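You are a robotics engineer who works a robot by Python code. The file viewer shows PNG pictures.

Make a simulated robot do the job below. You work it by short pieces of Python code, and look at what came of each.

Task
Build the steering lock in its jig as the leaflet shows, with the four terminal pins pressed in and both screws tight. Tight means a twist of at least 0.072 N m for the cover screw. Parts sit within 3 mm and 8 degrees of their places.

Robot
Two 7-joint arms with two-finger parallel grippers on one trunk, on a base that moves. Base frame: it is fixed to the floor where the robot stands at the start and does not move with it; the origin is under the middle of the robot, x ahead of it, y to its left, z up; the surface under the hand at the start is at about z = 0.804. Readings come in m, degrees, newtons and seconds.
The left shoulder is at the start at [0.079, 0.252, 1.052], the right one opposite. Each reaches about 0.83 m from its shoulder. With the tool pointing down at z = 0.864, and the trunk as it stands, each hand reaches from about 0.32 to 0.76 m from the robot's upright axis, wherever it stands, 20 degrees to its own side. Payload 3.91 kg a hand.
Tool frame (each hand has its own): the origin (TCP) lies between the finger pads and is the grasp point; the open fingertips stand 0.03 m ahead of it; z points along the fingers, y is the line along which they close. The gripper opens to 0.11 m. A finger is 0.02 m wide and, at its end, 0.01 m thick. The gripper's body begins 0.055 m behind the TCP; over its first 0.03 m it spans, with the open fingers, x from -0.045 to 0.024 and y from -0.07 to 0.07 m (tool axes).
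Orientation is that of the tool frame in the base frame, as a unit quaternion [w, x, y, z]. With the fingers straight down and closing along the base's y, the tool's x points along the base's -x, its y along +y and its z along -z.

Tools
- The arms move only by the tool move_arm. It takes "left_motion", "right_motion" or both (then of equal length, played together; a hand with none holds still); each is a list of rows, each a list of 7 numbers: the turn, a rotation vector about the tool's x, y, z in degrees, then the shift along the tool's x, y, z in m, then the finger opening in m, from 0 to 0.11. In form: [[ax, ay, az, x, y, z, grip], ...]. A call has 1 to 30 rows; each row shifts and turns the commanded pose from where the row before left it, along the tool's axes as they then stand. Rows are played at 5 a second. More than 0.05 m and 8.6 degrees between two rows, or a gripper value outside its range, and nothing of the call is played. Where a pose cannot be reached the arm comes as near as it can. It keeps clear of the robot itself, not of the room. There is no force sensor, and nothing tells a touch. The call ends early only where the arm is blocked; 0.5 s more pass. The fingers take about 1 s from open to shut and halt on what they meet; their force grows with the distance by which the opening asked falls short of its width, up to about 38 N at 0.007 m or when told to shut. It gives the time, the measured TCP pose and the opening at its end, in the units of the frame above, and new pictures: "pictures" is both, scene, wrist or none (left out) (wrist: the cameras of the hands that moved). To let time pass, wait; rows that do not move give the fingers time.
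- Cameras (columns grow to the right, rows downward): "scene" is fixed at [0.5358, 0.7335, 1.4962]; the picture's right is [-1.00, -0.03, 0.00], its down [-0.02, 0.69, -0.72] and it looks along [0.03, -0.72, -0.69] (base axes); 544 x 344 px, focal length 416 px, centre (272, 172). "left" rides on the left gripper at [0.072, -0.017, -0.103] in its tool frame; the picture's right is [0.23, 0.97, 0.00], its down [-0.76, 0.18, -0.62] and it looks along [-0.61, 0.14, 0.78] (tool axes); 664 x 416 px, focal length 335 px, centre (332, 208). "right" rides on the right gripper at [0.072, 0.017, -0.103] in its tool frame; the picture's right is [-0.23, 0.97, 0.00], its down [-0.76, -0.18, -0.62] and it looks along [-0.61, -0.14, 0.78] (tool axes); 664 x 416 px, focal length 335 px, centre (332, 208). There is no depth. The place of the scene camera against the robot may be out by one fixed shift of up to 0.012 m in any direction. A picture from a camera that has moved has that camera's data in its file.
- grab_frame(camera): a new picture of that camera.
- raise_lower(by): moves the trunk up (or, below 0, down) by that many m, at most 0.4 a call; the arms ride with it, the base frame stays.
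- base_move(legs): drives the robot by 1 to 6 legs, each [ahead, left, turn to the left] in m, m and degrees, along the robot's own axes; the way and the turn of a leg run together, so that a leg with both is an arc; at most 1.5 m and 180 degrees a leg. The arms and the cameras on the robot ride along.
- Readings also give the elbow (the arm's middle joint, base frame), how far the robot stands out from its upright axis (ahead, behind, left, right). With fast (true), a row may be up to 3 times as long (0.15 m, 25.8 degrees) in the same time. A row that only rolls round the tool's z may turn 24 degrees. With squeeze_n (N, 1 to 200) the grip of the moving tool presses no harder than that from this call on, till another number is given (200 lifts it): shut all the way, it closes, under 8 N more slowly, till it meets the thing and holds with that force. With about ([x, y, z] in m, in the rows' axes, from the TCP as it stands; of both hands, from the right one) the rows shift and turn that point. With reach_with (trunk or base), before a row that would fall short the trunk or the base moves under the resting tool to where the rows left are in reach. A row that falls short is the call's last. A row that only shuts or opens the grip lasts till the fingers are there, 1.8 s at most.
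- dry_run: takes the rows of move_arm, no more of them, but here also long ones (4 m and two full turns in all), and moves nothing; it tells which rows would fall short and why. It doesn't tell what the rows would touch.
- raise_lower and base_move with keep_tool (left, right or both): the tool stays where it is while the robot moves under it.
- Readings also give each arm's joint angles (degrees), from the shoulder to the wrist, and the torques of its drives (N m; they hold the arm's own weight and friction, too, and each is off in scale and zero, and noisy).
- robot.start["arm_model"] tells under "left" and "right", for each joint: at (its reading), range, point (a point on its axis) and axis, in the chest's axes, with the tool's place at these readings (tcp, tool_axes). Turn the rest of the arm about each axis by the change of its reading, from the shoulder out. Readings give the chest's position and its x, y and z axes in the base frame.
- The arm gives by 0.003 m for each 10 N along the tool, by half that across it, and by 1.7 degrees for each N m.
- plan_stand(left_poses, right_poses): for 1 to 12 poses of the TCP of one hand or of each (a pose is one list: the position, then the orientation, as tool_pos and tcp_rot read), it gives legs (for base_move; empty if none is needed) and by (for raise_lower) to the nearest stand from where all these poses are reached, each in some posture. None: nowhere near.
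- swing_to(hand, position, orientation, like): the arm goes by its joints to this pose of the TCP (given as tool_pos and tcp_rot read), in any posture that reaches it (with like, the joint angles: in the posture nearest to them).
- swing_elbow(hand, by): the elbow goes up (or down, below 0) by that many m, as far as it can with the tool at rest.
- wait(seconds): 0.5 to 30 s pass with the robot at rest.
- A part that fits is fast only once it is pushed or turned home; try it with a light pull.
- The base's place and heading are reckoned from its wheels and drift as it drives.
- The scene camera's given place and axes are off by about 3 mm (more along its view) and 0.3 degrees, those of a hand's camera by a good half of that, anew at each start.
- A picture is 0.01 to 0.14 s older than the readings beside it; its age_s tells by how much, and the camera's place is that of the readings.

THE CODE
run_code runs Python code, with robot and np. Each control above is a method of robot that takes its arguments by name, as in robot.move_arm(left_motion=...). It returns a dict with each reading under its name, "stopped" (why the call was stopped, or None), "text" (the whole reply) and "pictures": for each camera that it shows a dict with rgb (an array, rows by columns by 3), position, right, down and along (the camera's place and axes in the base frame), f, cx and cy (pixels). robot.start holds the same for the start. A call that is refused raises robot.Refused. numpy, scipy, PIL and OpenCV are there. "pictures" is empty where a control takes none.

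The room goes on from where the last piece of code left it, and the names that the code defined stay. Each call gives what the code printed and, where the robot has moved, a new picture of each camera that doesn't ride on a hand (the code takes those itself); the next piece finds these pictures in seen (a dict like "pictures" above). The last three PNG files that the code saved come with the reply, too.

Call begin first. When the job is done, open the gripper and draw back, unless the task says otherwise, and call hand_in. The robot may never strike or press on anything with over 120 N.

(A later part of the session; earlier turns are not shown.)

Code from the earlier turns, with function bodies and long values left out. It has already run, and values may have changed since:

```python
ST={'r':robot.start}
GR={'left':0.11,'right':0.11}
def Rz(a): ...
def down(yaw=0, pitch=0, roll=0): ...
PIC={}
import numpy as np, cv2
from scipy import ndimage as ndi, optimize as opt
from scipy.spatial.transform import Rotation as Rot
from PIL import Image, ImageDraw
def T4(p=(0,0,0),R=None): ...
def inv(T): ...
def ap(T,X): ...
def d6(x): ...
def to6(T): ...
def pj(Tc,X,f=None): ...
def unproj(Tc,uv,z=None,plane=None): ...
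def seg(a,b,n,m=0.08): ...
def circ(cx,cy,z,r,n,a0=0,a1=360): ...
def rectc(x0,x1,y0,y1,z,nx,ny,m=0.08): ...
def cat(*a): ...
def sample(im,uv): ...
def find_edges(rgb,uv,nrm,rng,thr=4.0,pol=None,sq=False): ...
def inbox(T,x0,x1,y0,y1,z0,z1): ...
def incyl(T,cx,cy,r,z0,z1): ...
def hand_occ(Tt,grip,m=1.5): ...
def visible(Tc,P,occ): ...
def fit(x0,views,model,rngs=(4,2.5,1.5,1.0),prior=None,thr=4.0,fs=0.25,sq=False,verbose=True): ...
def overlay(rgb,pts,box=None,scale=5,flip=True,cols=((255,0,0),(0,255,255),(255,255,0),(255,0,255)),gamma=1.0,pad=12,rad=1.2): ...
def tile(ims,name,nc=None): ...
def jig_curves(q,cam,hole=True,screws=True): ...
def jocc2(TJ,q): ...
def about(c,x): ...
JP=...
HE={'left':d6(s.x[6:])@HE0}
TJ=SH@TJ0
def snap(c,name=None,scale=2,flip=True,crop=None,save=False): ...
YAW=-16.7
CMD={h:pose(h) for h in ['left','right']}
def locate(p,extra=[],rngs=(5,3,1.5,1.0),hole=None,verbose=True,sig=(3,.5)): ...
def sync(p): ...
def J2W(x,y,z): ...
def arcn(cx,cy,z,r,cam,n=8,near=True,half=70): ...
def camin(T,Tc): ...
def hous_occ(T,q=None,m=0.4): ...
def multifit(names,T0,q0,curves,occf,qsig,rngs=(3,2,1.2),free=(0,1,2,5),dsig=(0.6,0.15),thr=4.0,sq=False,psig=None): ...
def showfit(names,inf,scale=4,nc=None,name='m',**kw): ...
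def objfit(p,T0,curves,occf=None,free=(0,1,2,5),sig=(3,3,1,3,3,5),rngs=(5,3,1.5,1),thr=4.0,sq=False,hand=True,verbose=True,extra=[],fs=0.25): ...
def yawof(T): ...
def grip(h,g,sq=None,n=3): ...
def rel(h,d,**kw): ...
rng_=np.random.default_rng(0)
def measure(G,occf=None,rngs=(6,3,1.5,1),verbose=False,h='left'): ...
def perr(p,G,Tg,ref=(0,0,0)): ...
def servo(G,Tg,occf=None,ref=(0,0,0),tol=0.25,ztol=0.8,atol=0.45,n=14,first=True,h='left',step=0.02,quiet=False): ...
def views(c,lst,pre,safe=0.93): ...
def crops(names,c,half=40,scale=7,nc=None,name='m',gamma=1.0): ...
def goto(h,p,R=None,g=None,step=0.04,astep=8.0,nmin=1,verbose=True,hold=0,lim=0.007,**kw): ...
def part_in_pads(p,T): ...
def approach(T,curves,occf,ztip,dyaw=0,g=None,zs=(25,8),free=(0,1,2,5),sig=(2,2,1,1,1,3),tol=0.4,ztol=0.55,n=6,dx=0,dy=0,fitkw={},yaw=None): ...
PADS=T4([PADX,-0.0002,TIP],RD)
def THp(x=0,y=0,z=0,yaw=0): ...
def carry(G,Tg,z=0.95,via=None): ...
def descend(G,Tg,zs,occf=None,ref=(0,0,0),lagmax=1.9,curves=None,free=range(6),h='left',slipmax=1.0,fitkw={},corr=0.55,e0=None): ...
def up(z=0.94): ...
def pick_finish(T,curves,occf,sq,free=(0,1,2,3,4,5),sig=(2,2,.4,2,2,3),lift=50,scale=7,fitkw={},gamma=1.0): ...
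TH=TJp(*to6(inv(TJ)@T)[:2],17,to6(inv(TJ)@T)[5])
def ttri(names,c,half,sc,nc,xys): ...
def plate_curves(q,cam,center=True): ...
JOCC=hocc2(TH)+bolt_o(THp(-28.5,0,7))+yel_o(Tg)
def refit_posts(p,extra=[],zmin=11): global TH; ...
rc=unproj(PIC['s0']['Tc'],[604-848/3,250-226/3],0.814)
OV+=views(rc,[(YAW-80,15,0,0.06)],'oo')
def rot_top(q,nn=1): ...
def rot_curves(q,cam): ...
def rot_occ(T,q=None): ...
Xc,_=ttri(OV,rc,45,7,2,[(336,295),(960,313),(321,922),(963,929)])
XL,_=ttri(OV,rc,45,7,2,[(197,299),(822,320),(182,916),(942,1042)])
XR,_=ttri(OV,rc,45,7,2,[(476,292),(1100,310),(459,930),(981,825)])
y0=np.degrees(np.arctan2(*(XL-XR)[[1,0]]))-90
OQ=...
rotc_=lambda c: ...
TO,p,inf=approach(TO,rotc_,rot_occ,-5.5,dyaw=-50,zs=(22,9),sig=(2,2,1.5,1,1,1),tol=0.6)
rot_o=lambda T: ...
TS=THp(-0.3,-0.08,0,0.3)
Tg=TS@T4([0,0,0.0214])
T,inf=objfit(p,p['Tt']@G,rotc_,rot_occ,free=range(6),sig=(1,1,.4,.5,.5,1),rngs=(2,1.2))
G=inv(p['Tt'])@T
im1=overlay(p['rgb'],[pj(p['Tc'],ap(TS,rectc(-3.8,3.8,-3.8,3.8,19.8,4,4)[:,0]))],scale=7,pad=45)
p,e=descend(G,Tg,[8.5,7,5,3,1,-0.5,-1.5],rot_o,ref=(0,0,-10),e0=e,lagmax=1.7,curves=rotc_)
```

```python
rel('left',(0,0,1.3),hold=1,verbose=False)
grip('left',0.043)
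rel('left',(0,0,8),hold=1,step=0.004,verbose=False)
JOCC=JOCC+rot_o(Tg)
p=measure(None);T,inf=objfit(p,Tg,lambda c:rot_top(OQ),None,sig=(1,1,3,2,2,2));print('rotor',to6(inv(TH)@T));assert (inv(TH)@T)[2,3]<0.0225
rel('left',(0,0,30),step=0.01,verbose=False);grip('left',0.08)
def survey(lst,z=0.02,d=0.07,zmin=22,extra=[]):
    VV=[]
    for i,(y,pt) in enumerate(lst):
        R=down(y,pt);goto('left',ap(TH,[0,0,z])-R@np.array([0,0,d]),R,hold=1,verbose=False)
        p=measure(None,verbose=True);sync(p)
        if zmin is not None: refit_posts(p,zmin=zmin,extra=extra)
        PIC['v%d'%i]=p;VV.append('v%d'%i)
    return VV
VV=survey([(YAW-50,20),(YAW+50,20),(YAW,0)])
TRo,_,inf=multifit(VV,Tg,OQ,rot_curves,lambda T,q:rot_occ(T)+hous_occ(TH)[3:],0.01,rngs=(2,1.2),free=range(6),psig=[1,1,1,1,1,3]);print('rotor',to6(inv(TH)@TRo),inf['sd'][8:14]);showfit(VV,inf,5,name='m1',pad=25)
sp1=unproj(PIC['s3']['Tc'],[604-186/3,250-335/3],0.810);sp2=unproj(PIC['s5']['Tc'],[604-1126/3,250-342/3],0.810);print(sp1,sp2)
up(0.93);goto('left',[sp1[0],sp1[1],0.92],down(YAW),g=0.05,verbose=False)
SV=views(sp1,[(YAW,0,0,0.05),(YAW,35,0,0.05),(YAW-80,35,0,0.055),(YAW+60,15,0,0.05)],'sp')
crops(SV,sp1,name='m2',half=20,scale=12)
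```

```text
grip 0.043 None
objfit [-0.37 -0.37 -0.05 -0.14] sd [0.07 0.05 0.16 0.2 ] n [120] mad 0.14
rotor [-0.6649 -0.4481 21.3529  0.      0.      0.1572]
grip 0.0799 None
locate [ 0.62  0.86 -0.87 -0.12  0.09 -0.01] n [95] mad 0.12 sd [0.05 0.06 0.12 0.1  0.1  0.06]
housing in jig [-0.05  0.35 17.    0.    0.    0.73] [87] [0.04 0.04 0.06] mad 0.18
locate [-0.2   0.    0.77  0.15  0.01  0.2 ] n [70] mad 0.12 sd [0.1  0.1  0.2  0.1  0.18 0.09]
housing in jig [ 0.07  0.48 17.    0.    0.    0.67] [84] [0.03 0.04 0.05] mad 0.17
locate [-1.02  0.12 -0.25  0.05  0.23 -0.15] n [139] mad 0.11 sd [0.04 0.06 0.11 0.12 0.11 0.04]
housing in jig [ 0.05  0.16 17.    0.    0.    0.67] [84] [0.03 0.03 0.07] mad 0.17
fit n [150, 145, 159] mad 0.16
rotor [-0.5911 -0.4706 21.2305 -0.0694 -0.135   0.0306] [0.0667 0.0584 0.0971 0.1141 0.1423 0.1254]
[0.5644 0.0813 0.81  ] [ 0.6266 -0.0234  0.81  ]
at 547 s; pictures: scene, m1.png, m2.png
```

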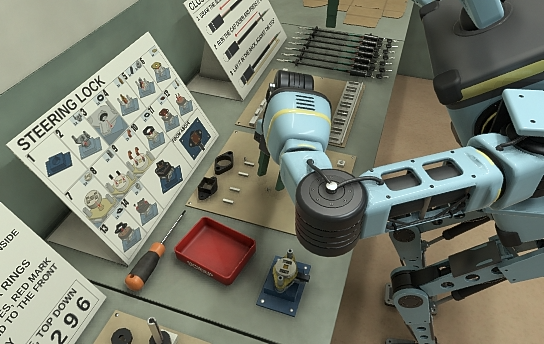

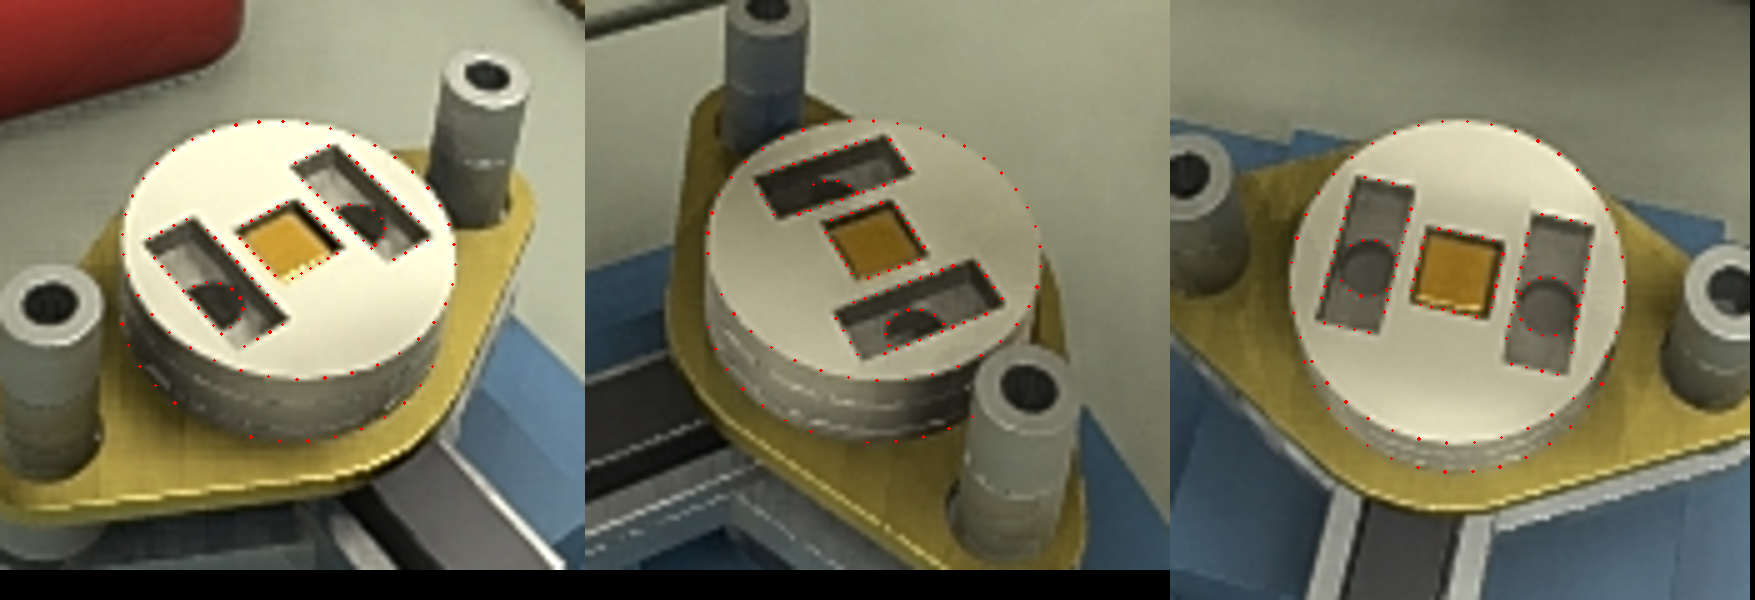

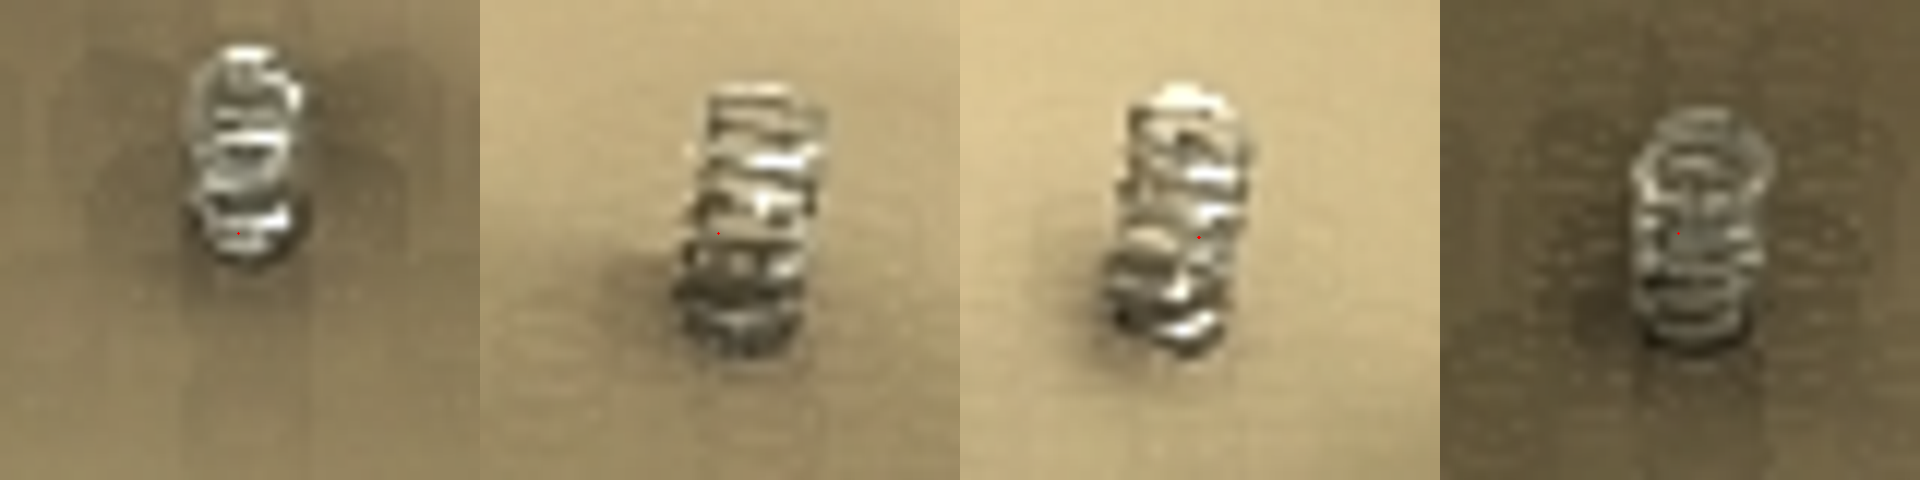

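```python
TRo=THp(-0.59,-0.47,21.25,0.03)
up(0.92);grip('left',0.11)
MV=[]
lst=[(-60,-100,95,0),(-70,-160,90,0),(-70,-240,90,0),(-70,-320,90,0),(10,-350,90,0),(10,-270,90,0),(10,-180,90,0),(0,-110,110,0),(90,-160,90,0),(100,-240,90,0),(100,-330,90,0),(165,-300,90,0),(165,-200,90,0),(60,-240,170,0),(-20,-200,170,0)]
for i,(x,y,z,dy) in enumerate(lst):
    goto('left',J2W(x,y,z),down(YAW+dy),hold=1,verbose=False);p=snap('left','m%d'%i);MV.append('m%d'%i)
ZB=-16.9
def mosaic(names,z,x0,x1,y0,y1,res=0.25):
    xs=np.arange(x1,x0,-res);ys=np.arange(y1,y0,-res)
    X=ap(TJ,np.stack(np.broadcast_arrays(xs[:,None],ys[None,:],float(z)),-1)*1e-3)
    out=np.zeros(X.shape,np.uint8);best=np.full(X.shape[:2],1e9)
    for n in names:
        p=PIC[n];uv=pj(p['Tc'],X);c=np.hypot((uv[...,0]-335)/1.3,uv[...,1]-60)+np.linalg.norm(X-p['Tc'][:3,3],axis=-1)*400
        ok=(uv[...,0]>215)&(uv[...,0]<435)&(uv[...,1]>1)&(uv[...,1]<200)&(c<best)
        im=sample(p['rgb'],uv);out[ok]=im[ok];best[ok]=c[ok]
    im=Image.fromarray(out);d=ImageDraw.Draw(im)
    for x in np.arange(np.ceil(x0/20)*20,x1,20): d.line([0,(x1-x)/res,8,(x1-x)/res],fill='red');d.text((10,(x1-x)/res-5),'%g'%x,fill='red')
    for y in np.arange(np.ceil(y0/20)*20,y1,20): d.line([(y1-y)/res,0,(y1-y)/res,8],fill='red');d.text(((y1-y)/res-8,10),'%g'%y,fill='red')
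    return im
mosaic(MV,ZB+6,-100,260,-440,-100).save('m1.png')
```

```text
grip 0.1099 None
at 566 s; pictures: scene, m1.png
```

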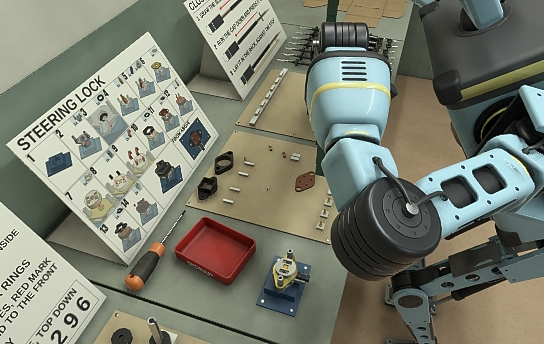

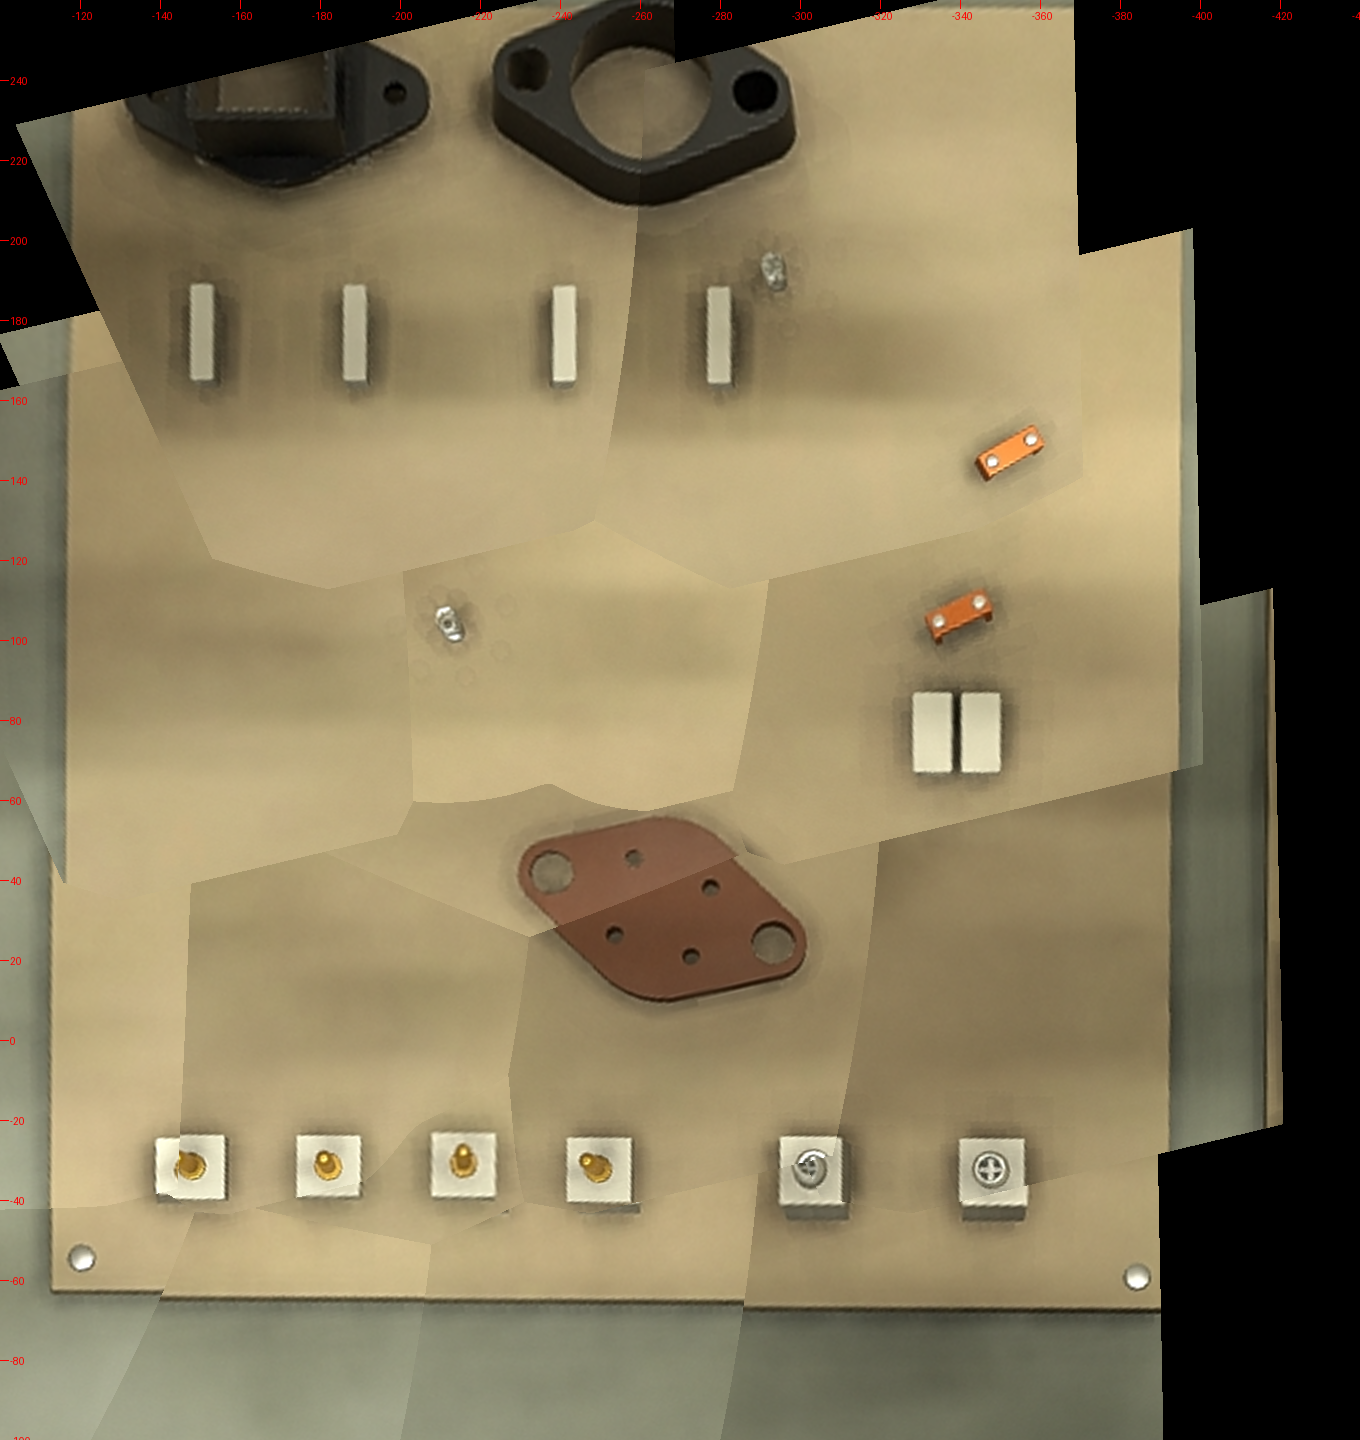

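```python
BN=['x0','x1','y0','y1','z','yaw','bx','bl','bw','bh','b1','b2','b3','b4','rx','rl','ry','rw','rg','rh','px','pw','ph','p1','p2','p3','p4','sh','s1','s2','ux','uy','uyaw','uz','uR','ur','uh','upx','upy','upr','cs','csr','ut']
BV0=dict(x0=-62,x1=258,y0=-392,y1=-115,z=ZB,yaw=0,bx=177,bl=12,bw=2.9,bh=6,b1=-150.3,b2=-188.6,b3=-241,b4=-279.7,rx=77,rl=9.9,ry=-339,rw=10.9,rg=1.1,rh=7,px=-32,pw=8,ph=6,p1=-148,p2=-182,p3=-216,p4=-250,sh=8,s1=-302.5,s2=-348,ux=32,uy=-265,uyaw=-17.7,uz=3,uR=22,ur=8.5,uh=5.5,upx=9,upy=10,upr=2.2,cs=8,csr=3.1,ut=3)
def board_T(b): return TJ@T4([0,0,b['z']*1e-3],Rz(b['yaw']))
def brown_T(b): return board_T(b)@T4(np.array([b['ux'],b['uy'],b['uz']])*1e-3,Rz(b['uyaw']))
def brown_curves(b,cam):
    c=[plate_curves([b['uR'],b['ur'],29,b['ut'],b['uh'],0],cam,False)]
    for sx in(1,-1):
        for sy in(1,-1): c+=[arcn(sx*b['upx'],sy*b['upy'],0,b['upr'],cam,5,True,70)]
    return cat(*c)
BROWN_ON_BOARD=[True]
def board_curves(b,cam):
    c=[]
    ref=BV0
    for k,s in(('x0',-1),('x1',1)):
        z=-3.6 if (cam[0]-ref[k])*s>0 else 0;c.append(seg((b[k],b['y0'],z),(b[k],b['y1'],z),60,0.02))
    for k,s in(('y0',-1),('y1',1)):
        z=-3.6 if (cam[1]-ref[k])*s>0 else 0;c.append(seg((b['x0'],b[k],z),(b['x1'],b[k],z),70,0.02))
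    for x in(b['x0']+b['cs'],b['x1']-b['cs']):
        for y in(b['y0']+b['cs'],b['y1']-b['cs']):c.append(circ(x,y,0.9,b['csr'],10))
    for k in('b1','b2','b3','b4'):c.append(rectc(b['bx']-b['bl'],b['bx']+b['bl'],b[k]-b['bw'],b[k]+b['bw'],b['bh'],10,3,0.2))
    for s in(1,-1):c.append(rectc(b['rx']-b['rl'],b['rx']+b['rl'],*sorted([b['ry']+s*b['rg'],b['ry']+s*b['rw']]),b['rh'],8,4,0.15))
    for k in('p1','p2','p3','p4','s1','s2'):c.append(rectc(b['px']-b['pw'],b['px']+b['pw'],b[k]-b['pw'],b[k]+b['pw'],b['ph'] if k[0]=='p' else b['sh'],7,7,0.15))
    C=ap(board_T(b),cat(*c))
    if BROWN_ON_BOARD[0]:
        cb=ap(inv(T4([ref['ux'],ref['uy'],ref['uz']],Rz(ref['uyaw']))),cam)
        C=cat(C,ap(brown_T(b),brown_curves(b,cb)))
    return C
def board_occ(b):
    T=board_T(b)
    return [incyl(T,b['px'],b[k],3,b['ph'],b['ph']+17) for k in('p1','p2','p3','p4')]+[inbox(T,205,262,-300,-130,0,18)]
def meas_edges(p,Tc,C,occ,rng):
    ok=visible(Tc,C[:,0],occ);uv=pj(Tc,C[:,0]);t=pj(Tc,C[:,1])-uv;t/=np.linalg.norm(t,axis=1)[:,None]+1e-12;n=np.stack([t[:,1],-t[:,0]],1)
    uv=np.where(ok[:,None],uv,50.)
    off,ok2,st=find_edges(p['rgb'],uv,n,rng,4.0);ok&=ok2
    return ok,(uv+off[:,None]*n)[ok],n[ok],np.minimum(1,st[ok]/10)
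bv=np.array([BV0[k] for k in BN],float);bsig=np.full(len(BN),3.0);bsig[BN.index('yaw')]=0.3
names=MV;dv=np.zeros((len(names),6));cb0=J2W(80,-250,ZB)
cmb=[camin(board_T(BV0),PIC[n]['Tc']) for n in names]
def camv(i,d): return about(PIC[names[i]]['Tt'][:3,3],d)@PIC[names[i]]['Tc']
for it,rng in enumerate([6,5,4,3,2.5,2,1.5,1.2,1.2,1.0]):
    b=dict(zip(BN,bv));N=len(BN)+6*len(names);A=np.zeros((N,N));g=np.zeros(N);rr=[]
    for i,n in enumerate(names):
        p=PIC[n];Tc=camv(i,dv[i]);C=board_curves(b,cmb[i]);occ=board_occ(b)+hand_occ(p['Tt'],p['grip'])+JOCC
        nb=len(C);cj=ap(TJ,jig_curves(JP,camin(TJ,p['Tc']),hole=False));C=cat(C,cj)
        ok,q,nr,w=meas_edges(p,Tc,C,occ+jocc2(TJ,JP),rng)
        r0=((pj(Tc,C[ok,0])-q)*nr).sum(1);rr.append(r0);Jm=np.zeros((len(r0),N))
        for k in range(len(BN)):
            b2=dict(b);b2[BN[k]]+=0.01;Jm[:,k]=(((pj(Tc,cat(board_curves(b2,cmb[i]),cj)[ok,0])-q)*nr).sum(1)-r0)/0.01
        for k in range(6):
            d=dv[i].copy();d[k]+=0.01;Jm[:,len(BN)+6*i+k]=(((pj(camv(i,d),C[ok,0])-q)*nr).sum(1)-r0)/0.01
        W=w**2/(1+(r0/max(0.3,rng*0.3))**2)/0.3**2
        A+=Jm.T@(Jm*W[:,None]);g+=Jm.T@(W*r0)
    x=np.r_[bv-[BV0[k] for k in BN],dv.ravel()];sg=np.r_[bsig,np.tile([1,1,1,.25,.25,.25],len(names))]
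    dx=-np.linalg.solve(A+np.diag(1/sg**2),g+x/sg**2);bv+=dx[:len(BN)];dv+=dx[len(BN):].reshape(-1,6)
    print(it,len(np.concatenate(rr)),np.median(np.abs(np.concatenate(rr)))*1.48)
sd=np.sqrt(np.diag(np.linalg.inv(A+np.diag(1/sg**2))))
BD=dict(zip(BN,bv));print({k:(round(float(v),2),round(float(s),2)) for k,v,s in zip(BN,bv,sd)});print(np.round(dv,2),[len(r) for r in rr])
tile([overlay(PIC[names[i]]['rgb'],[pj(camv(i,dv[i]),board_curves(BD,cmb[i])[:,0])],box=(60,0,604,240),scale=2.4,rad=0.9) for i in(2,9)],'m1',1)
```

```text
0 4454 2.067141773074173
1 4450 0.4488376248574884
2 4455 0.2769482435235671
3 4423 0.20863124310633355
4 4365 0.16005409613019744
5 4349 0.14730560228041675
6 4323 0.13451380044017008
7 4279 0.11918313757887684
8 4276 0.11462767433226125
9 4259 0.11341647997320566
{'x0': (-58.86, 0.05), 'x1': (264.26, 0.2), 'y0': (-394.51, 0.14), 'y1': (-115.35, 0.05), 'z': (-16.82, 0.09), 'yaw': (-0.09, 0.02), 'bx': (177.86, 0.14), 'bl': (11.83, 0.03), 'bw': (2.86, 0.01), 'bh': (6.81, 0.13), 'b1': (-150.94, 0.08), 'b2': (-188.92, 0.08), 'b3': (-240.94, 0.08), 'b4': (-278.93, 0.09), 'rx': (79.75, 0.1), 'rl': (9.85, 0.03), 'ry': (-337.82, 0.11), 'rw': (10.86, 0.03), 'rg': (1.16, 0.02), 'rh': (6.88, 0.1), 'px': (-30.09, 0.04), 'pw': (7.98, 0.01), 'ph': (5.96, 0.07), 'p1': (-149.76, 0.05), 'p2': (-183.72, 0.05), 'p3': (-217.72, 0.06), 'p4': (-251.72, 0.07), 'sh': (8.86, 0.09), 's1': (-304.75, 0.09), 's2': (-349.79, 0.12), 'ux': (35.37, 0.06), 'uy': (-267.15, 0.08), 'uyaw': (-15.52, 0.04), 'uz': (3.91, 0.09), 'uR': (21.93, 0.03), 'ur': (8.47, 0.03), 'uh': (5.34, 0.02), 'upx': (9.83, 0.04), 'upy': (9.78, 0.04), 'upr': (-1.35, 0.03), 'cs': (7.23, 0.03), 'csr': (3.14, 0.03), 'ut': (3.21, 0.08)}
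[[-0.55 -2.15 -1.5  -0.18 -0.26  0.03]
 [ 1.05 -0.52 -0.61 -0.08 -0.25  0.15]
 [ 1.39 -0.14  0.79 -0.03 -0.15  0.2 ]
 [ 3.06 -2.37 -0.15 -0.   -0.19  0.19]
 [ 1.67 -2.18  0.43  0.02 -0.08  0.17]
 [ 1.23 -2.12 -0.43 -0.12 -0.07  0.12]
 [ 0.77 -1.64 -0.   -0.14 -0.07  0.1 ]
 [ 1.18 -3.15 -1.22 -0.14 -0.11  0.15]
 [ 0.07 -0.88  0.88 -0.08 -0.09  0.16]
 [ 1.78 -2.14  0.25 -0.01 -0.16  0.19]
 [ 2.44  0.46 -0.35  0.02 -0.17  0.23]
 [ 2.08  0.23 -1.24 -0.01  0.02  0.09]
 [ 0.92 -0.69 -0.6  -0.04 -0.09  0.12]
 [-0.83 -1.23  0.11 -0.12 -0.24  0.18]
 [-0.6  -1.53  0.36 -0.12 -0.2   0.15]] [331, 269, 312, 259, 325, 381, 346, 317, 159, 164, 206, 152, 164, 394, 480]
at 566 s; pictures: m1.png
```

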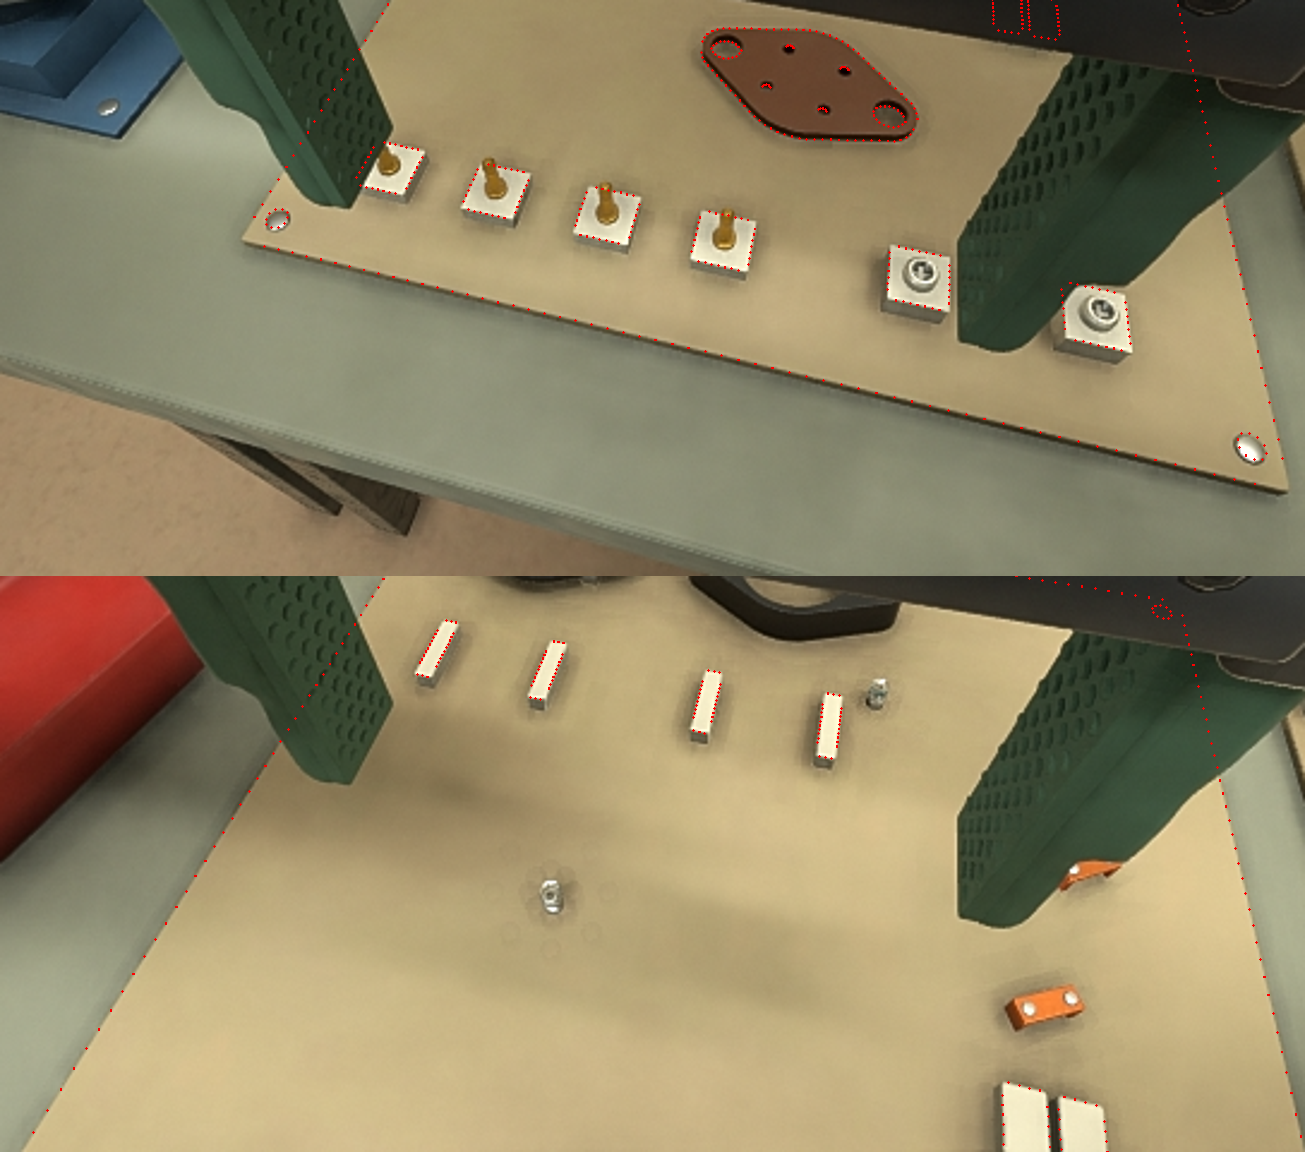

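```python
def brown_curves(b,cam): return plate_curves([b['uR'],b['ur'],29,b['ut'],b['uh'],0],cam,False)
TBD=board_T(BD);ZBW=TBD[2,3]
def locate_board(p,extra=[],rngs=(7,4,2,1.2),verbose=False,sig=(2,.3)):
    Tc0=p['Tc'];c=p['Tt'][:3,3]
    C=cat(board_curves(BD,camin(TBD,Tc0)),ap(TJ,jig_curves(JP,camin(TJ,Tc0),hole=False)))
    C=C[visible(Tc0,C[:,0],None)]
    occ=board_occ(BD)+hand_occ(p['Tt'],p['grip'],2.0)+JOCC+jocc2(TJ,JP)+extra
    x,inf=fit(np.zeros(6),[dict(rgb=p['rgb'],occ=occ)],lambda x,k:(about(c,x)@Tc0,C),rngs=rngs,prior=lambda x:x/np.r_[[sig[0]]*3,[sig[1]]*3],verbose=False)
    p['Tc']=about(c,x)@Tc0;p['Tt']=p['Tc']@inv(HE[p['hand']]);p['inf']=inf;p['C']=C
    if verbose: print('board',np.round(x,2),'n',inf['n'],'mad %.2f'%inf['mad'],'sd',np.round(inf['sd'],2))
    return p
for i,n in enumerate(MV): PIC[n]['Tc']=camv(i,dv[i]) if 'inf' not in PIC[n] else PIC[n]['Tc']
for n in MV: PIC[n]['Tt']=PIC[n]['Tc']@inv(HE['left']);PIC[n]['inf']={}
for n in SV: locate_board(PIC[n],verbose=True)
def cover(Tc,P,box,ss=6):
    uv=(pj(Tc,P)-box[:2])*ss
    m=np.zeros(((box[3]-box[1])*ss,(box[2]-box[0])*ss),np.uint8)
    h=cv2.convexHull(np.round((uv-0.5)*16).astype(np.int32));cv2.fillConvexPoly(m,h,255,cv2.LINE_AA,4)
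    return cv2.resize(m.astype(np.float32)/255,(box[2]-box[0],box[3]-box[1]),interpolation=cv2.INTER_AREA)
def greyness(rgb):
    f=ndi.gaussian_filter(rgb.astype(float),(0.6,0.6,0));return f[...,2]/(f[...,0]+1e-3)
def cylpts(r,z0,z1): return cat(circ(0,0,z0,r,24),circ(0,0,z1,r,24))[:,0]
def spring_fit(names,X0,r=2.6,h=10,dims=False):
    D=[]
    for n in names:
        p=PIC[n];c=pj(p['Tc'],X0+[0,0,0.005]).astype(int);box=np.r_[c-[12,17],c+[12,17]]
        D.append((p['Tc'],box,greyness(p['rgb'])[box[1]:box[3],box[0]:box[2]]))
    def cost(x):
        rr,hh=(x[2],x[3]) if dims else (r,h);t=0
        for Tc,box,g in D:
            m=ndi.gaussian_filter(cover(Tc,cylpts(rr,0,hh)+X0+[x[0]*1e-3,x[1]*1e-3,0],box),0.9);t+=np.corrcoef(m.ravel(),g.ravel())[0,1]
        return -t/len(D)
    x0=min(([a,b]+([r,h] if dims else []) for a in(-2,-1,0,1,2) for b in(-2,-1,0,1,2)),key=cost)
    s=opt.minimize(cost,x0,method='Nelder-Mead',options=dict(xatol=0.01,fatol=1e-5,initial_simplex=np.vstack([x0,x0+0.4*np.eye(len(x0))])))
    return X0+[s.x[0]*1e-3,s.x[1]*1e-3,0],s.x,-s.fun
X0=np.r_[sp1[:2]+[0.002,0],ZBW]
X0=np.r_[unproj(PIC['m9']['Tc'],[604-552/2.4,240-(897-576)/2.4],ZBW+0.005)[:2],ZBW]
SP1,x,c=spring_fit(SV+['m9'],X0,dims=True);print(SP1,x,c)
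for n in SV+['m9']: print(n,spring_fit([n],SP1,x[2],x[3])[1:])
SR,SH_=x[2],x[3]
X0=np.r_[unproj(PIC['m9']['Tc'],[604-878/2.4,240-(693-576)/2.4],ZBW+0.005)[:2],ZBW]
SP2,x,c=spring_fit(['m9','m10','m11'],X0,SR,SH_);print(SP2,x,c,ap(inv(TBD),SP2),ap(inv(TBD),SP1))
tile([overlay(PIC[n]['rgb'],[pj(PIC[n]['Tc'],cylpts(SR,0,SH_)+X)],scale=12,pad=6) for n,X in [(k,SP1) for k in SV]+[('m10',SP2),('m11',SP2)]],'m1')
```

```text
board [-0.71 -0.3   0.52 -0.04  0.05 -0.13] n [49] mad 0.12 sd [0.17 0.43 0.08 0.18 0.21 0.16]
board [-0.22  1.07  0.37 -0.05 -0.41 -0.02] n [178] mad 0.12 sd [0.04 0.05 0.03 0.02 0.02 0.02]
board [ 1.42  1.73  0.25 -0.48 -0.25  0.14] n [313] mad 0.20 sd [0.06 0.06 0.04 0.02 0.02 0.02]
board [ 1.45 -1.11  0.92  0.08 -0.17  0.04] n [194] mad 0.15 sd [0.05 0.03 0.04 0.02 0.03 0.01]
[0.567  0.0803 0.8044] [-0.5465 -0.3175  2.2618 11.3165] 0.8342532733569176
sp0 (array([0.4476, 0.0015]), np.float64(0.9541110964670018))
sp1 (array([-0.0365, -0.4117]), np.float64(0.7521424471357949))
sp2 (array([-0.5079, -0.6696]), np.float64(0.7838474386446029))
sp3 (array([0.319 , 0.2527]), np.float64(0.8683346431338067))
m9 (array([0.3394, 0.3816]), np.float64(0.9139639858926093))
[ 0.6282 -0.0201  0.8044] [-0.5618  0.286 ] 0.90577284563371 [ 0.1943 -0.2924  0.    ] [ 0.1067 -0.2139  0.    ]
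at 566 s; pictures: m1.png
```

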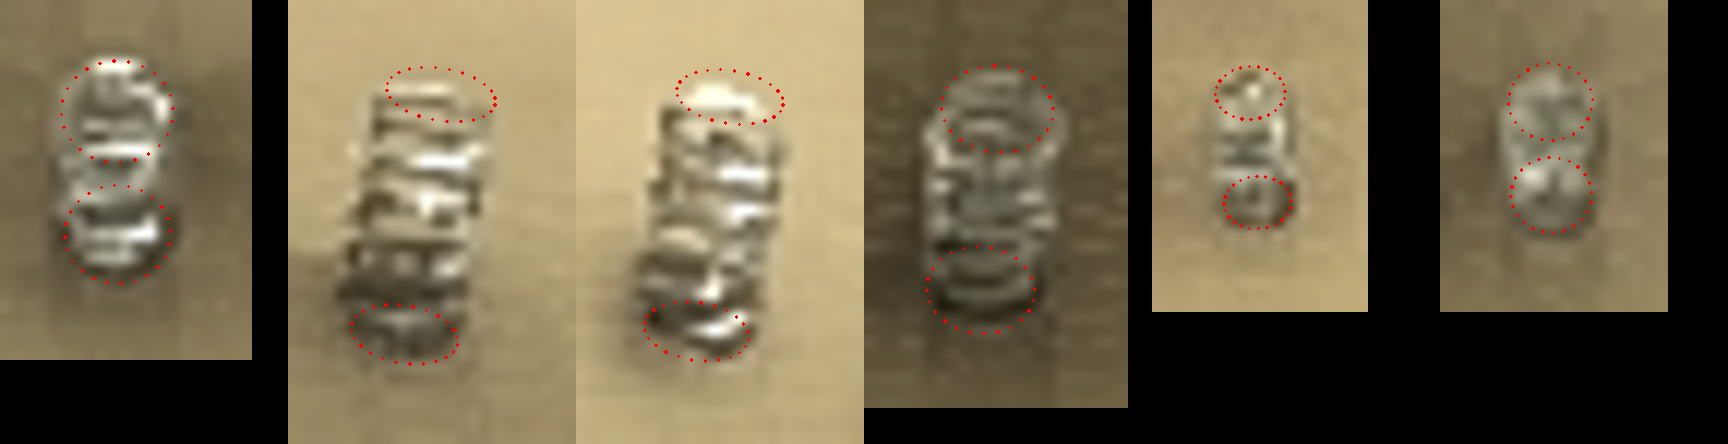

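```python
def spring_fit(names,X0,r=2.4,z0=1.0,z1=10.5,dims=False):
    D=[]
    for n in names:
        p=PIC[n];c=pj(p['Tc'],X0+[0,0,0.005]).astype(int);box=np.r_[c-[12,17],c+[12,17]]
        D.append((p['Tc'],box,greyness(p['rgb'])[box[1]:box[3],box[0]:box[2]]))
    def cost(x):
        q=x[2:] if dims else (r,z0,z1);t=0
        for Tc,box,g in D:
            m=ndi.gaussian_filter(cover(Tc,cylpts(*q)+X0+[x[0]*1e-3,x[1]*1e-3,0],box),0.9);t+=np.corrcoef(m.ravel(),g.ravel())[0,1]
        return -t/len(D)
    x0=min(([a,b]+([r,z0,z1] if dims else []) for a in(-2,-1,0,1,2) for b in(-2,-1,0,1,2)),key=cost)
    s=opt.minimize(cost,x0,method='Nelder-Mead',options=dict(xatol=0.01,fatol=1e-5,initial_simplex=np.vstack([x0,x0+0.4*np.eye(len(x0))])))
    return X0+[s.x[0]*1e-3,s.x[1]*1e-3,0],s.x,-s.fun
SP1,x,c=spring_fit(SV+['m9','m8'],SP1,dims=True);print(SP1,x,c);SPQ=x[2:]
for n in SV+['m9','m8']: print(n,spring_fit([n],SP1,*SPQ)[1:])
SP2,x,c=spring_fit(['m9','m10','m11'],SP2,*SPQ);print(SP2,x,c)
tile([overlay(PIC[n]['rgb'],[pj(PIC[n]['Tc'],cylpts(2.6,0,10)+X)],scale=12,pad=6) for n,X in [(k,SP1) for k in SV]+[('m10',SP2),('m11',SP2)]],'m1')
```

```text
[0.567  0.0804 0.8044] [-0.0194  0.0417  2.4004  1.2314 11.1923] 0.8608138832819247
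sp0 (array([ 0.2191, -0.0018]), np.float64(0.9520169081580193))
sp1 (array([-0.6804, -0.3266]), np.float64(0.757381255853317))
sp2 (array([-0.5067,  0.2925]), np.float64(0.7885730571429695))
sp3 (array([0.1931, 0.0187]), np.float64(0.9060199697891113))
m9 (array([0.181 , 0.2952]), np.float64(0.905394536766876))
m8 (array([0.2093, 0.0559]), np.float64(0.9298357121308183))
[ 0.628  -0.0201  0.8044] [-0.1753  0.0115] 0.9233908514195351
at 566 s; pictures: m1.png
```

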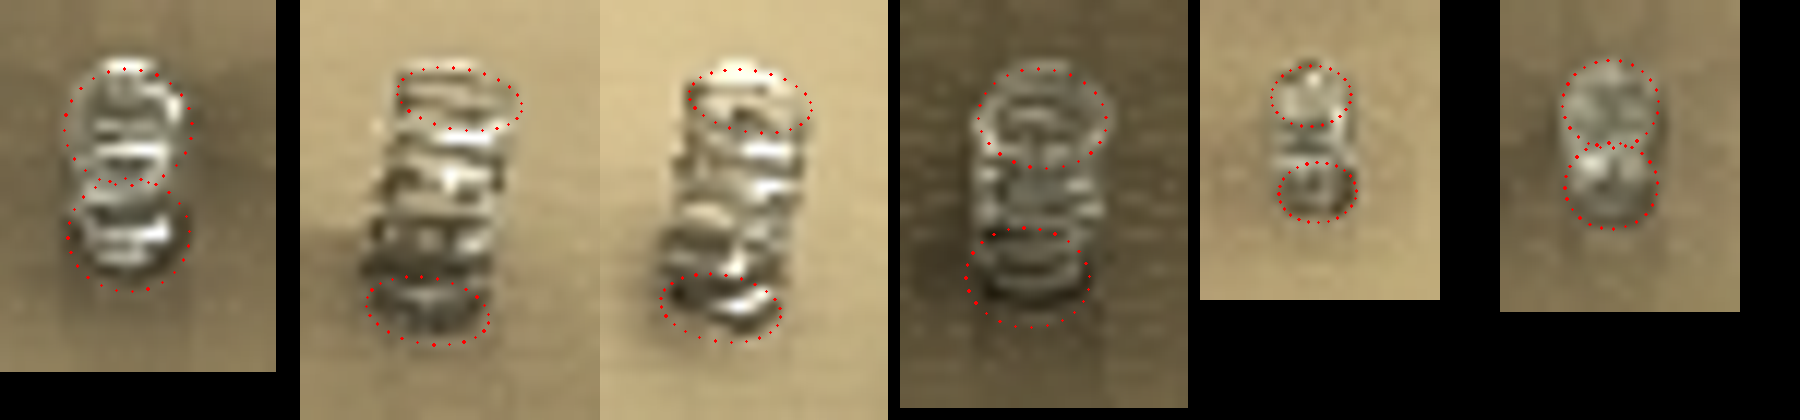

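```python
MODE=['jig']
def measure(G,occf=None,rngs=(6,3,1.5,1),verbose=False,h='left'):
    p=snap(h,'a');ex=occf(p['Tt']@G) if occf else []
    if MODE[0]=='jig': locate(p,extra=ex,rngs=rngs,verbose=verbose)
    else: locate_board(p,extra=ex,verbose=verbose)
    if p['inf']['mad']>0.3 or p['inf']['n'][0]<50: print('WEAK LOCATE',p['inf']['mad'],p['inf']['n'])
    return p
def servo(G,Tg,occf=None,ref=(0,0,0),tol=0.25,ztol=0.8,atol=0.45,n=14,first=True,h='left',step=0.02,quiet=False,tolx=None,relax=0.06,wig=2.0):
    # tolx: separate (looser) tolerance along the tool's x
    Tt=Tg@inv(G)
    if first: goto(h,Tt[:3,3],Tt[:3,:3],hold=1,verbose=False,step=step)
    for k in range(n):
        p=measure(G,occf,h=h);e=perr(p,G,Tg,ref)
        if not quiet: print(' servo',k,np.round(e,2),'n',p['inf']['n'][0],'mad %.2f'%p['inf']['mad'])
        t=1+max(0,k-6)*relax
        et=p['Tt'][:3,:3].T@TJ[:3,:3]@np.r_[e[:2],0]
        okxy=np.hypot(et[0]/(tolx or tol),et[1]/tol)<t
        sync(p)
        if okxy and abs(e[2])<ztol and np.abs(e[3:]).max()<atol or k==n-1: break
        rv=np.where(np.abs(e[3:])>min(0.3,atol),-e[3:],0)
        dR=Rot.from_rotvec(np.radians(TJ[:3,:3]@rv)).as_matrix()
        d=-e[:3].copy()
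        if abs(d[2])<min(0.55,ztol):d[2]=0
        if okxy:d[:2]=0
        c=ap(p['Tt']@G,np.array(ref)*1e-3)
        P=c+dR@(CMD[h][0]-c)+TJ[:3,:3]@d*1e-3;Rn=dR@CMD[h][1]
        if k>=3 and k%2==1 and wig:
            a=rng_.uniform(0,6.28);goto(h,P+wig*1e-3*np.array([np.cos(a),np.sin(a),0.3]),Rn,verbose=False)
        goto(h,P,Rn,hold=1,verbose=False)
    if quiet: print(' servo',k,np.round(e,2),'n',p['inf']['n'][0],'mad %.2f'%p['inf']['mad'])
    return p,e
MODE[0]='board'
spr_o=lambda T:[incyl(T,0,0,3.5,0,11.5)]
def spring_pick(SP,yaw):
    Gp=PADS@d6([-5.0,0,-6.5,0,0,0]);Tp=T4(SP,Rz(yaw))
    GR['left']=0.014
    carry(Gp,Tp,0.92)
    p,e=servo(Gp,Tp@T4([0,0,0.02]),None,tol=1,quiet=True)
    p,e=servo(Gp,Tp@T4([0,0,0.007]),None,tol=0.7,quiet=True)
    p,e=servo(Gp,Tp,None,tol=0.25,tolx=0.9,ztol=0.55,n=20,quiet=True,wig=1.5)
    print('sd',p['inf']['sd'])
    PIC['pre']=p;X,x,c=spring_fit(['pre'],SP,*SPQ);print('spring seen at',x,c)
    G=inv(p['Tt'])@Tp;print('in pads',part_in_pads(p,Tp))
    return p,G,Tp
p,G,Tp=spring_pick(SP1,YAW-85)
tile([overlay(p['rgb'],[pj(p['Tc'],ap(Tp,cylpts(2.5,0,10.5)))],scale=10,pad=30)],'m1')
```

```text
servo 2 [ 0.36  0.04 -0.22 -0.15  0.12 -0.25] n 190 mad 0.10
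 servo 0 [0.43 0.03 0.33 0.32 0.34 0.26] n 162 mad 0.11
 servo 8 [-0.08 -0.74 -0.22 -0.08  0.09 -0.22] n 145 mad 0.14
sd [0.0578 0.045  0.0349 0.0714 0.0353 0.0205]
spring seen at [0.1645 0.9152] 0.8319764982795242
in pads [-5.7312  0.1434 -6.2837  0.0991  0.0748  0.2246]
at 579 s; pictures: scene, m1.png
```

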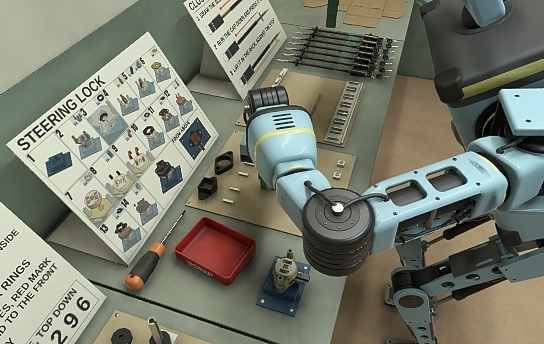

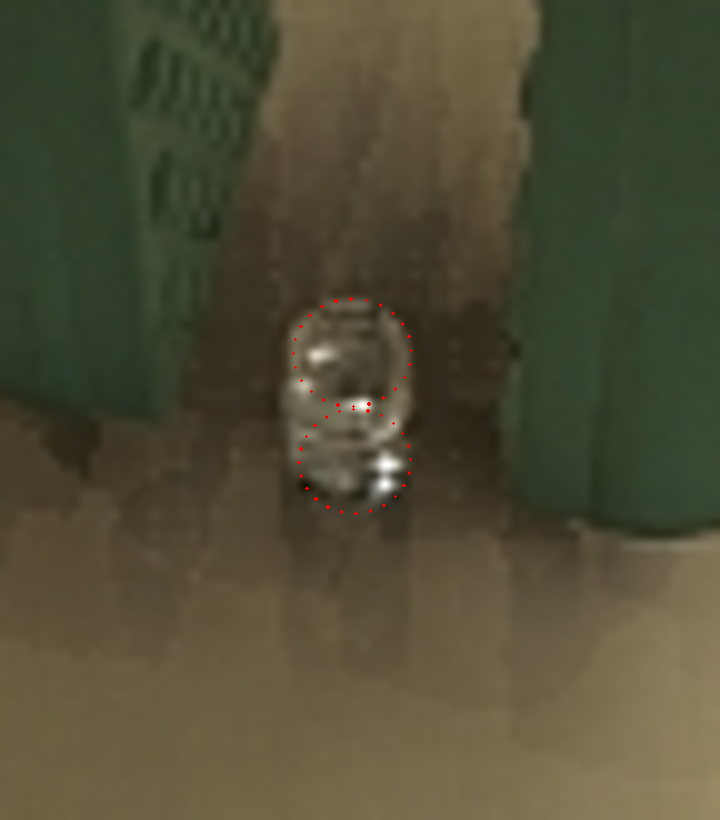

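```python
def held_views(G,pts,names=('pre','cl','up'),scale=10,pad=22,gamma=0.8):
    tile([overlay(PIC[n]['rgb'],[pj(HE['left'],ap(G,pts))],scale=scale,pad=pad,gamma=gamma) for n in names],'m1')
grip('left',0.0,sq=5,n=6)
snap('left','cl')
rel('left',(0,0,4),hold=1,nmin=2,verbose=False);rel('left',(0,0,36),hold=1,step=0.015,verbose=False)
snap('left','up');print(ST['r']['left_grip_width'])
G=PADS@d6([-5.73,0.15,-6.28,0,0,0])
held_views(G,cylpts(2.5,0,10.5))
```

```text
grip 0.0048 None
0.0048
at 583 s; pictures: scene, m1.png
```

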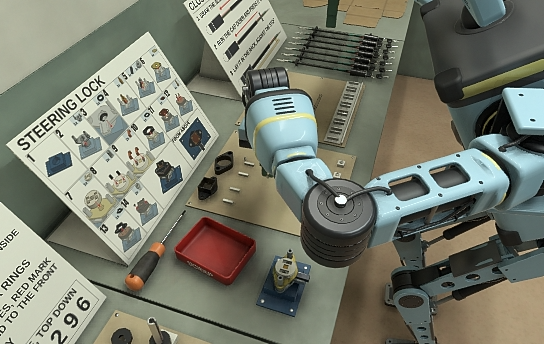

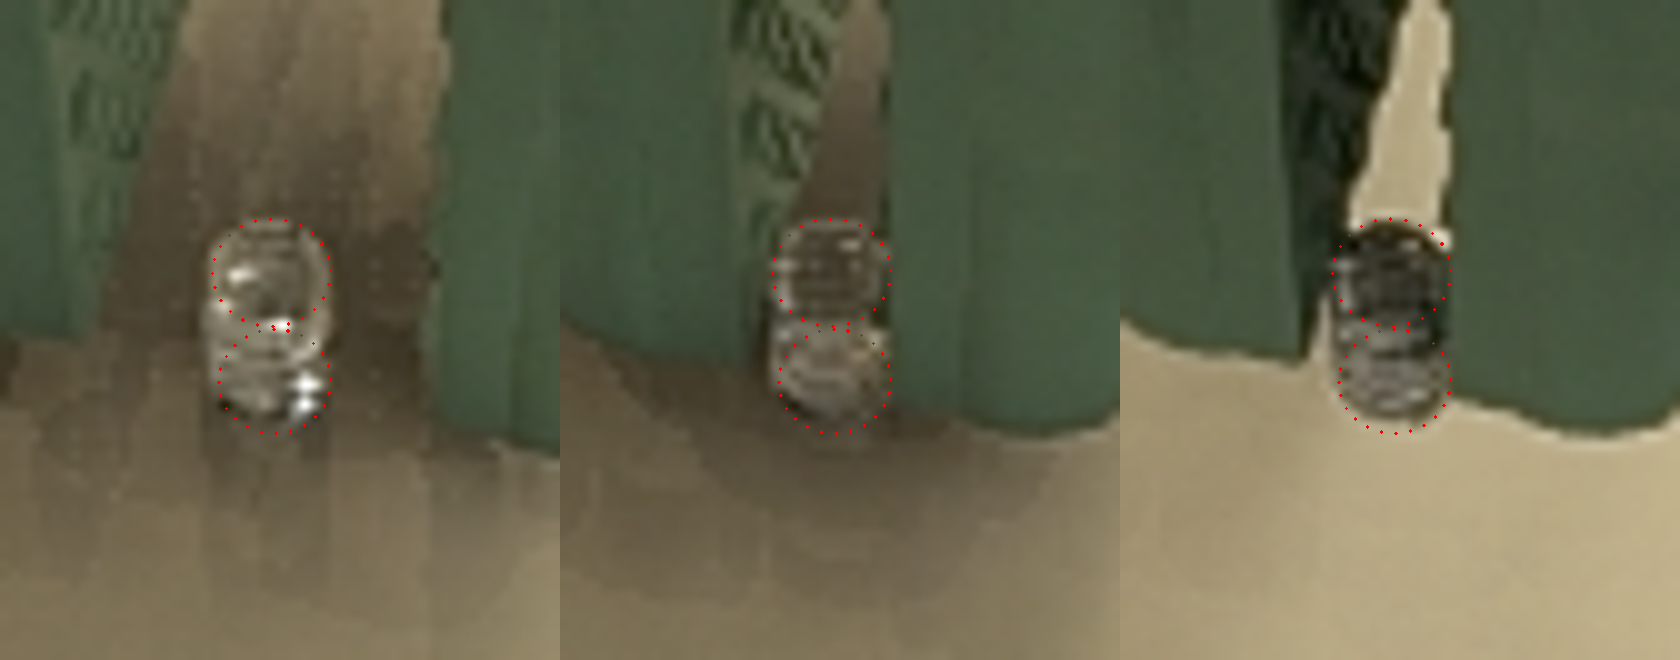

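```python
G=PADS@d6([-5.65,0.28,-6.3,0,0,0])
SPOCC=[]
def refit_rotor(p,extra=[],upd_=True):
    global TRo
    T,inf=objfit(p,TRo,lambda c:rot_top(OQ),None,free=(0,1,5),sig=(.5,.5,.3,.3,.3,.7),extra=extra+hous_occ(TH)[3:]+SPOCC,rngs=(2,1.2),verbose=False)
    print('rotor in housing',np.round(to6(inv(TH)@T),2),inf['n'],np.round(inf['sd'],2),'mad %.2f'%inf['mad'])
    if upd_:TRo=T
    return inf
def hole(s,z=0,yaw=0): return TRo@T4(np.array([0,s*9.99,z])*1e-3,Rz(yaw))
def spring_hover(G,s):
    yaw=-90*s
    carry(G,hole(s,0,yaw),0.93)
    p,e=servo(G,hole(s,20,yaw),spr_o,tol=1,quiet=True)
    p,e=servo(G,hole(s,5,yaw),spr_o,tol=0.7,quiet=True)
    refit_rotor(p,spr_o(p['Tt']@G))
    p,e=servo(G,hole(s,1.5,yaw),spr_o,tol=0.25,n=25,quiet=True,ztol=0.8)
    inf=refit_rotor(p,spr_o(p['Tt']@G));e=perr(p,G,hole(s,1.5,yaw));print(e)
    return p,e,inf
p,e,inf=spring_hover(G,1)
tile([overlay(p['rgb'],[inf['uv'],pj(p['Tc'],ap(hole(1),circ(0,0,-4.04,3.25,16)[:,0]))],scale=10,pad=22)],'m1')
```

```text
servo 1 [-0.08 -0.05  0.4  -0.28 -0.31 -0.24] n 105 mad 0.18
 servo 2 [ 0.24 -0.63 -0.19  0.18 -0.16  0.23] n 143 mad 0.16
rotor in housing [-1.   -0.63 21.25  0.    0.   -0.33] [32] [0.06 0.04 0.36] mad 0.23
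 servo 1 [-0.17 -0.    0.55 -0.25  0.16  0.1 ] n 142 mad 0.17
rotor in housing [-1.11 -0.49 21.25  0.    0.   -0.27] [29] [0.07 0.04 0.39] mad 0.30
[-0.0575 -0.1441  0.5534 -0.2519  0.1589  0.0441]
at 590 s; pictures: scene, m1.png
```

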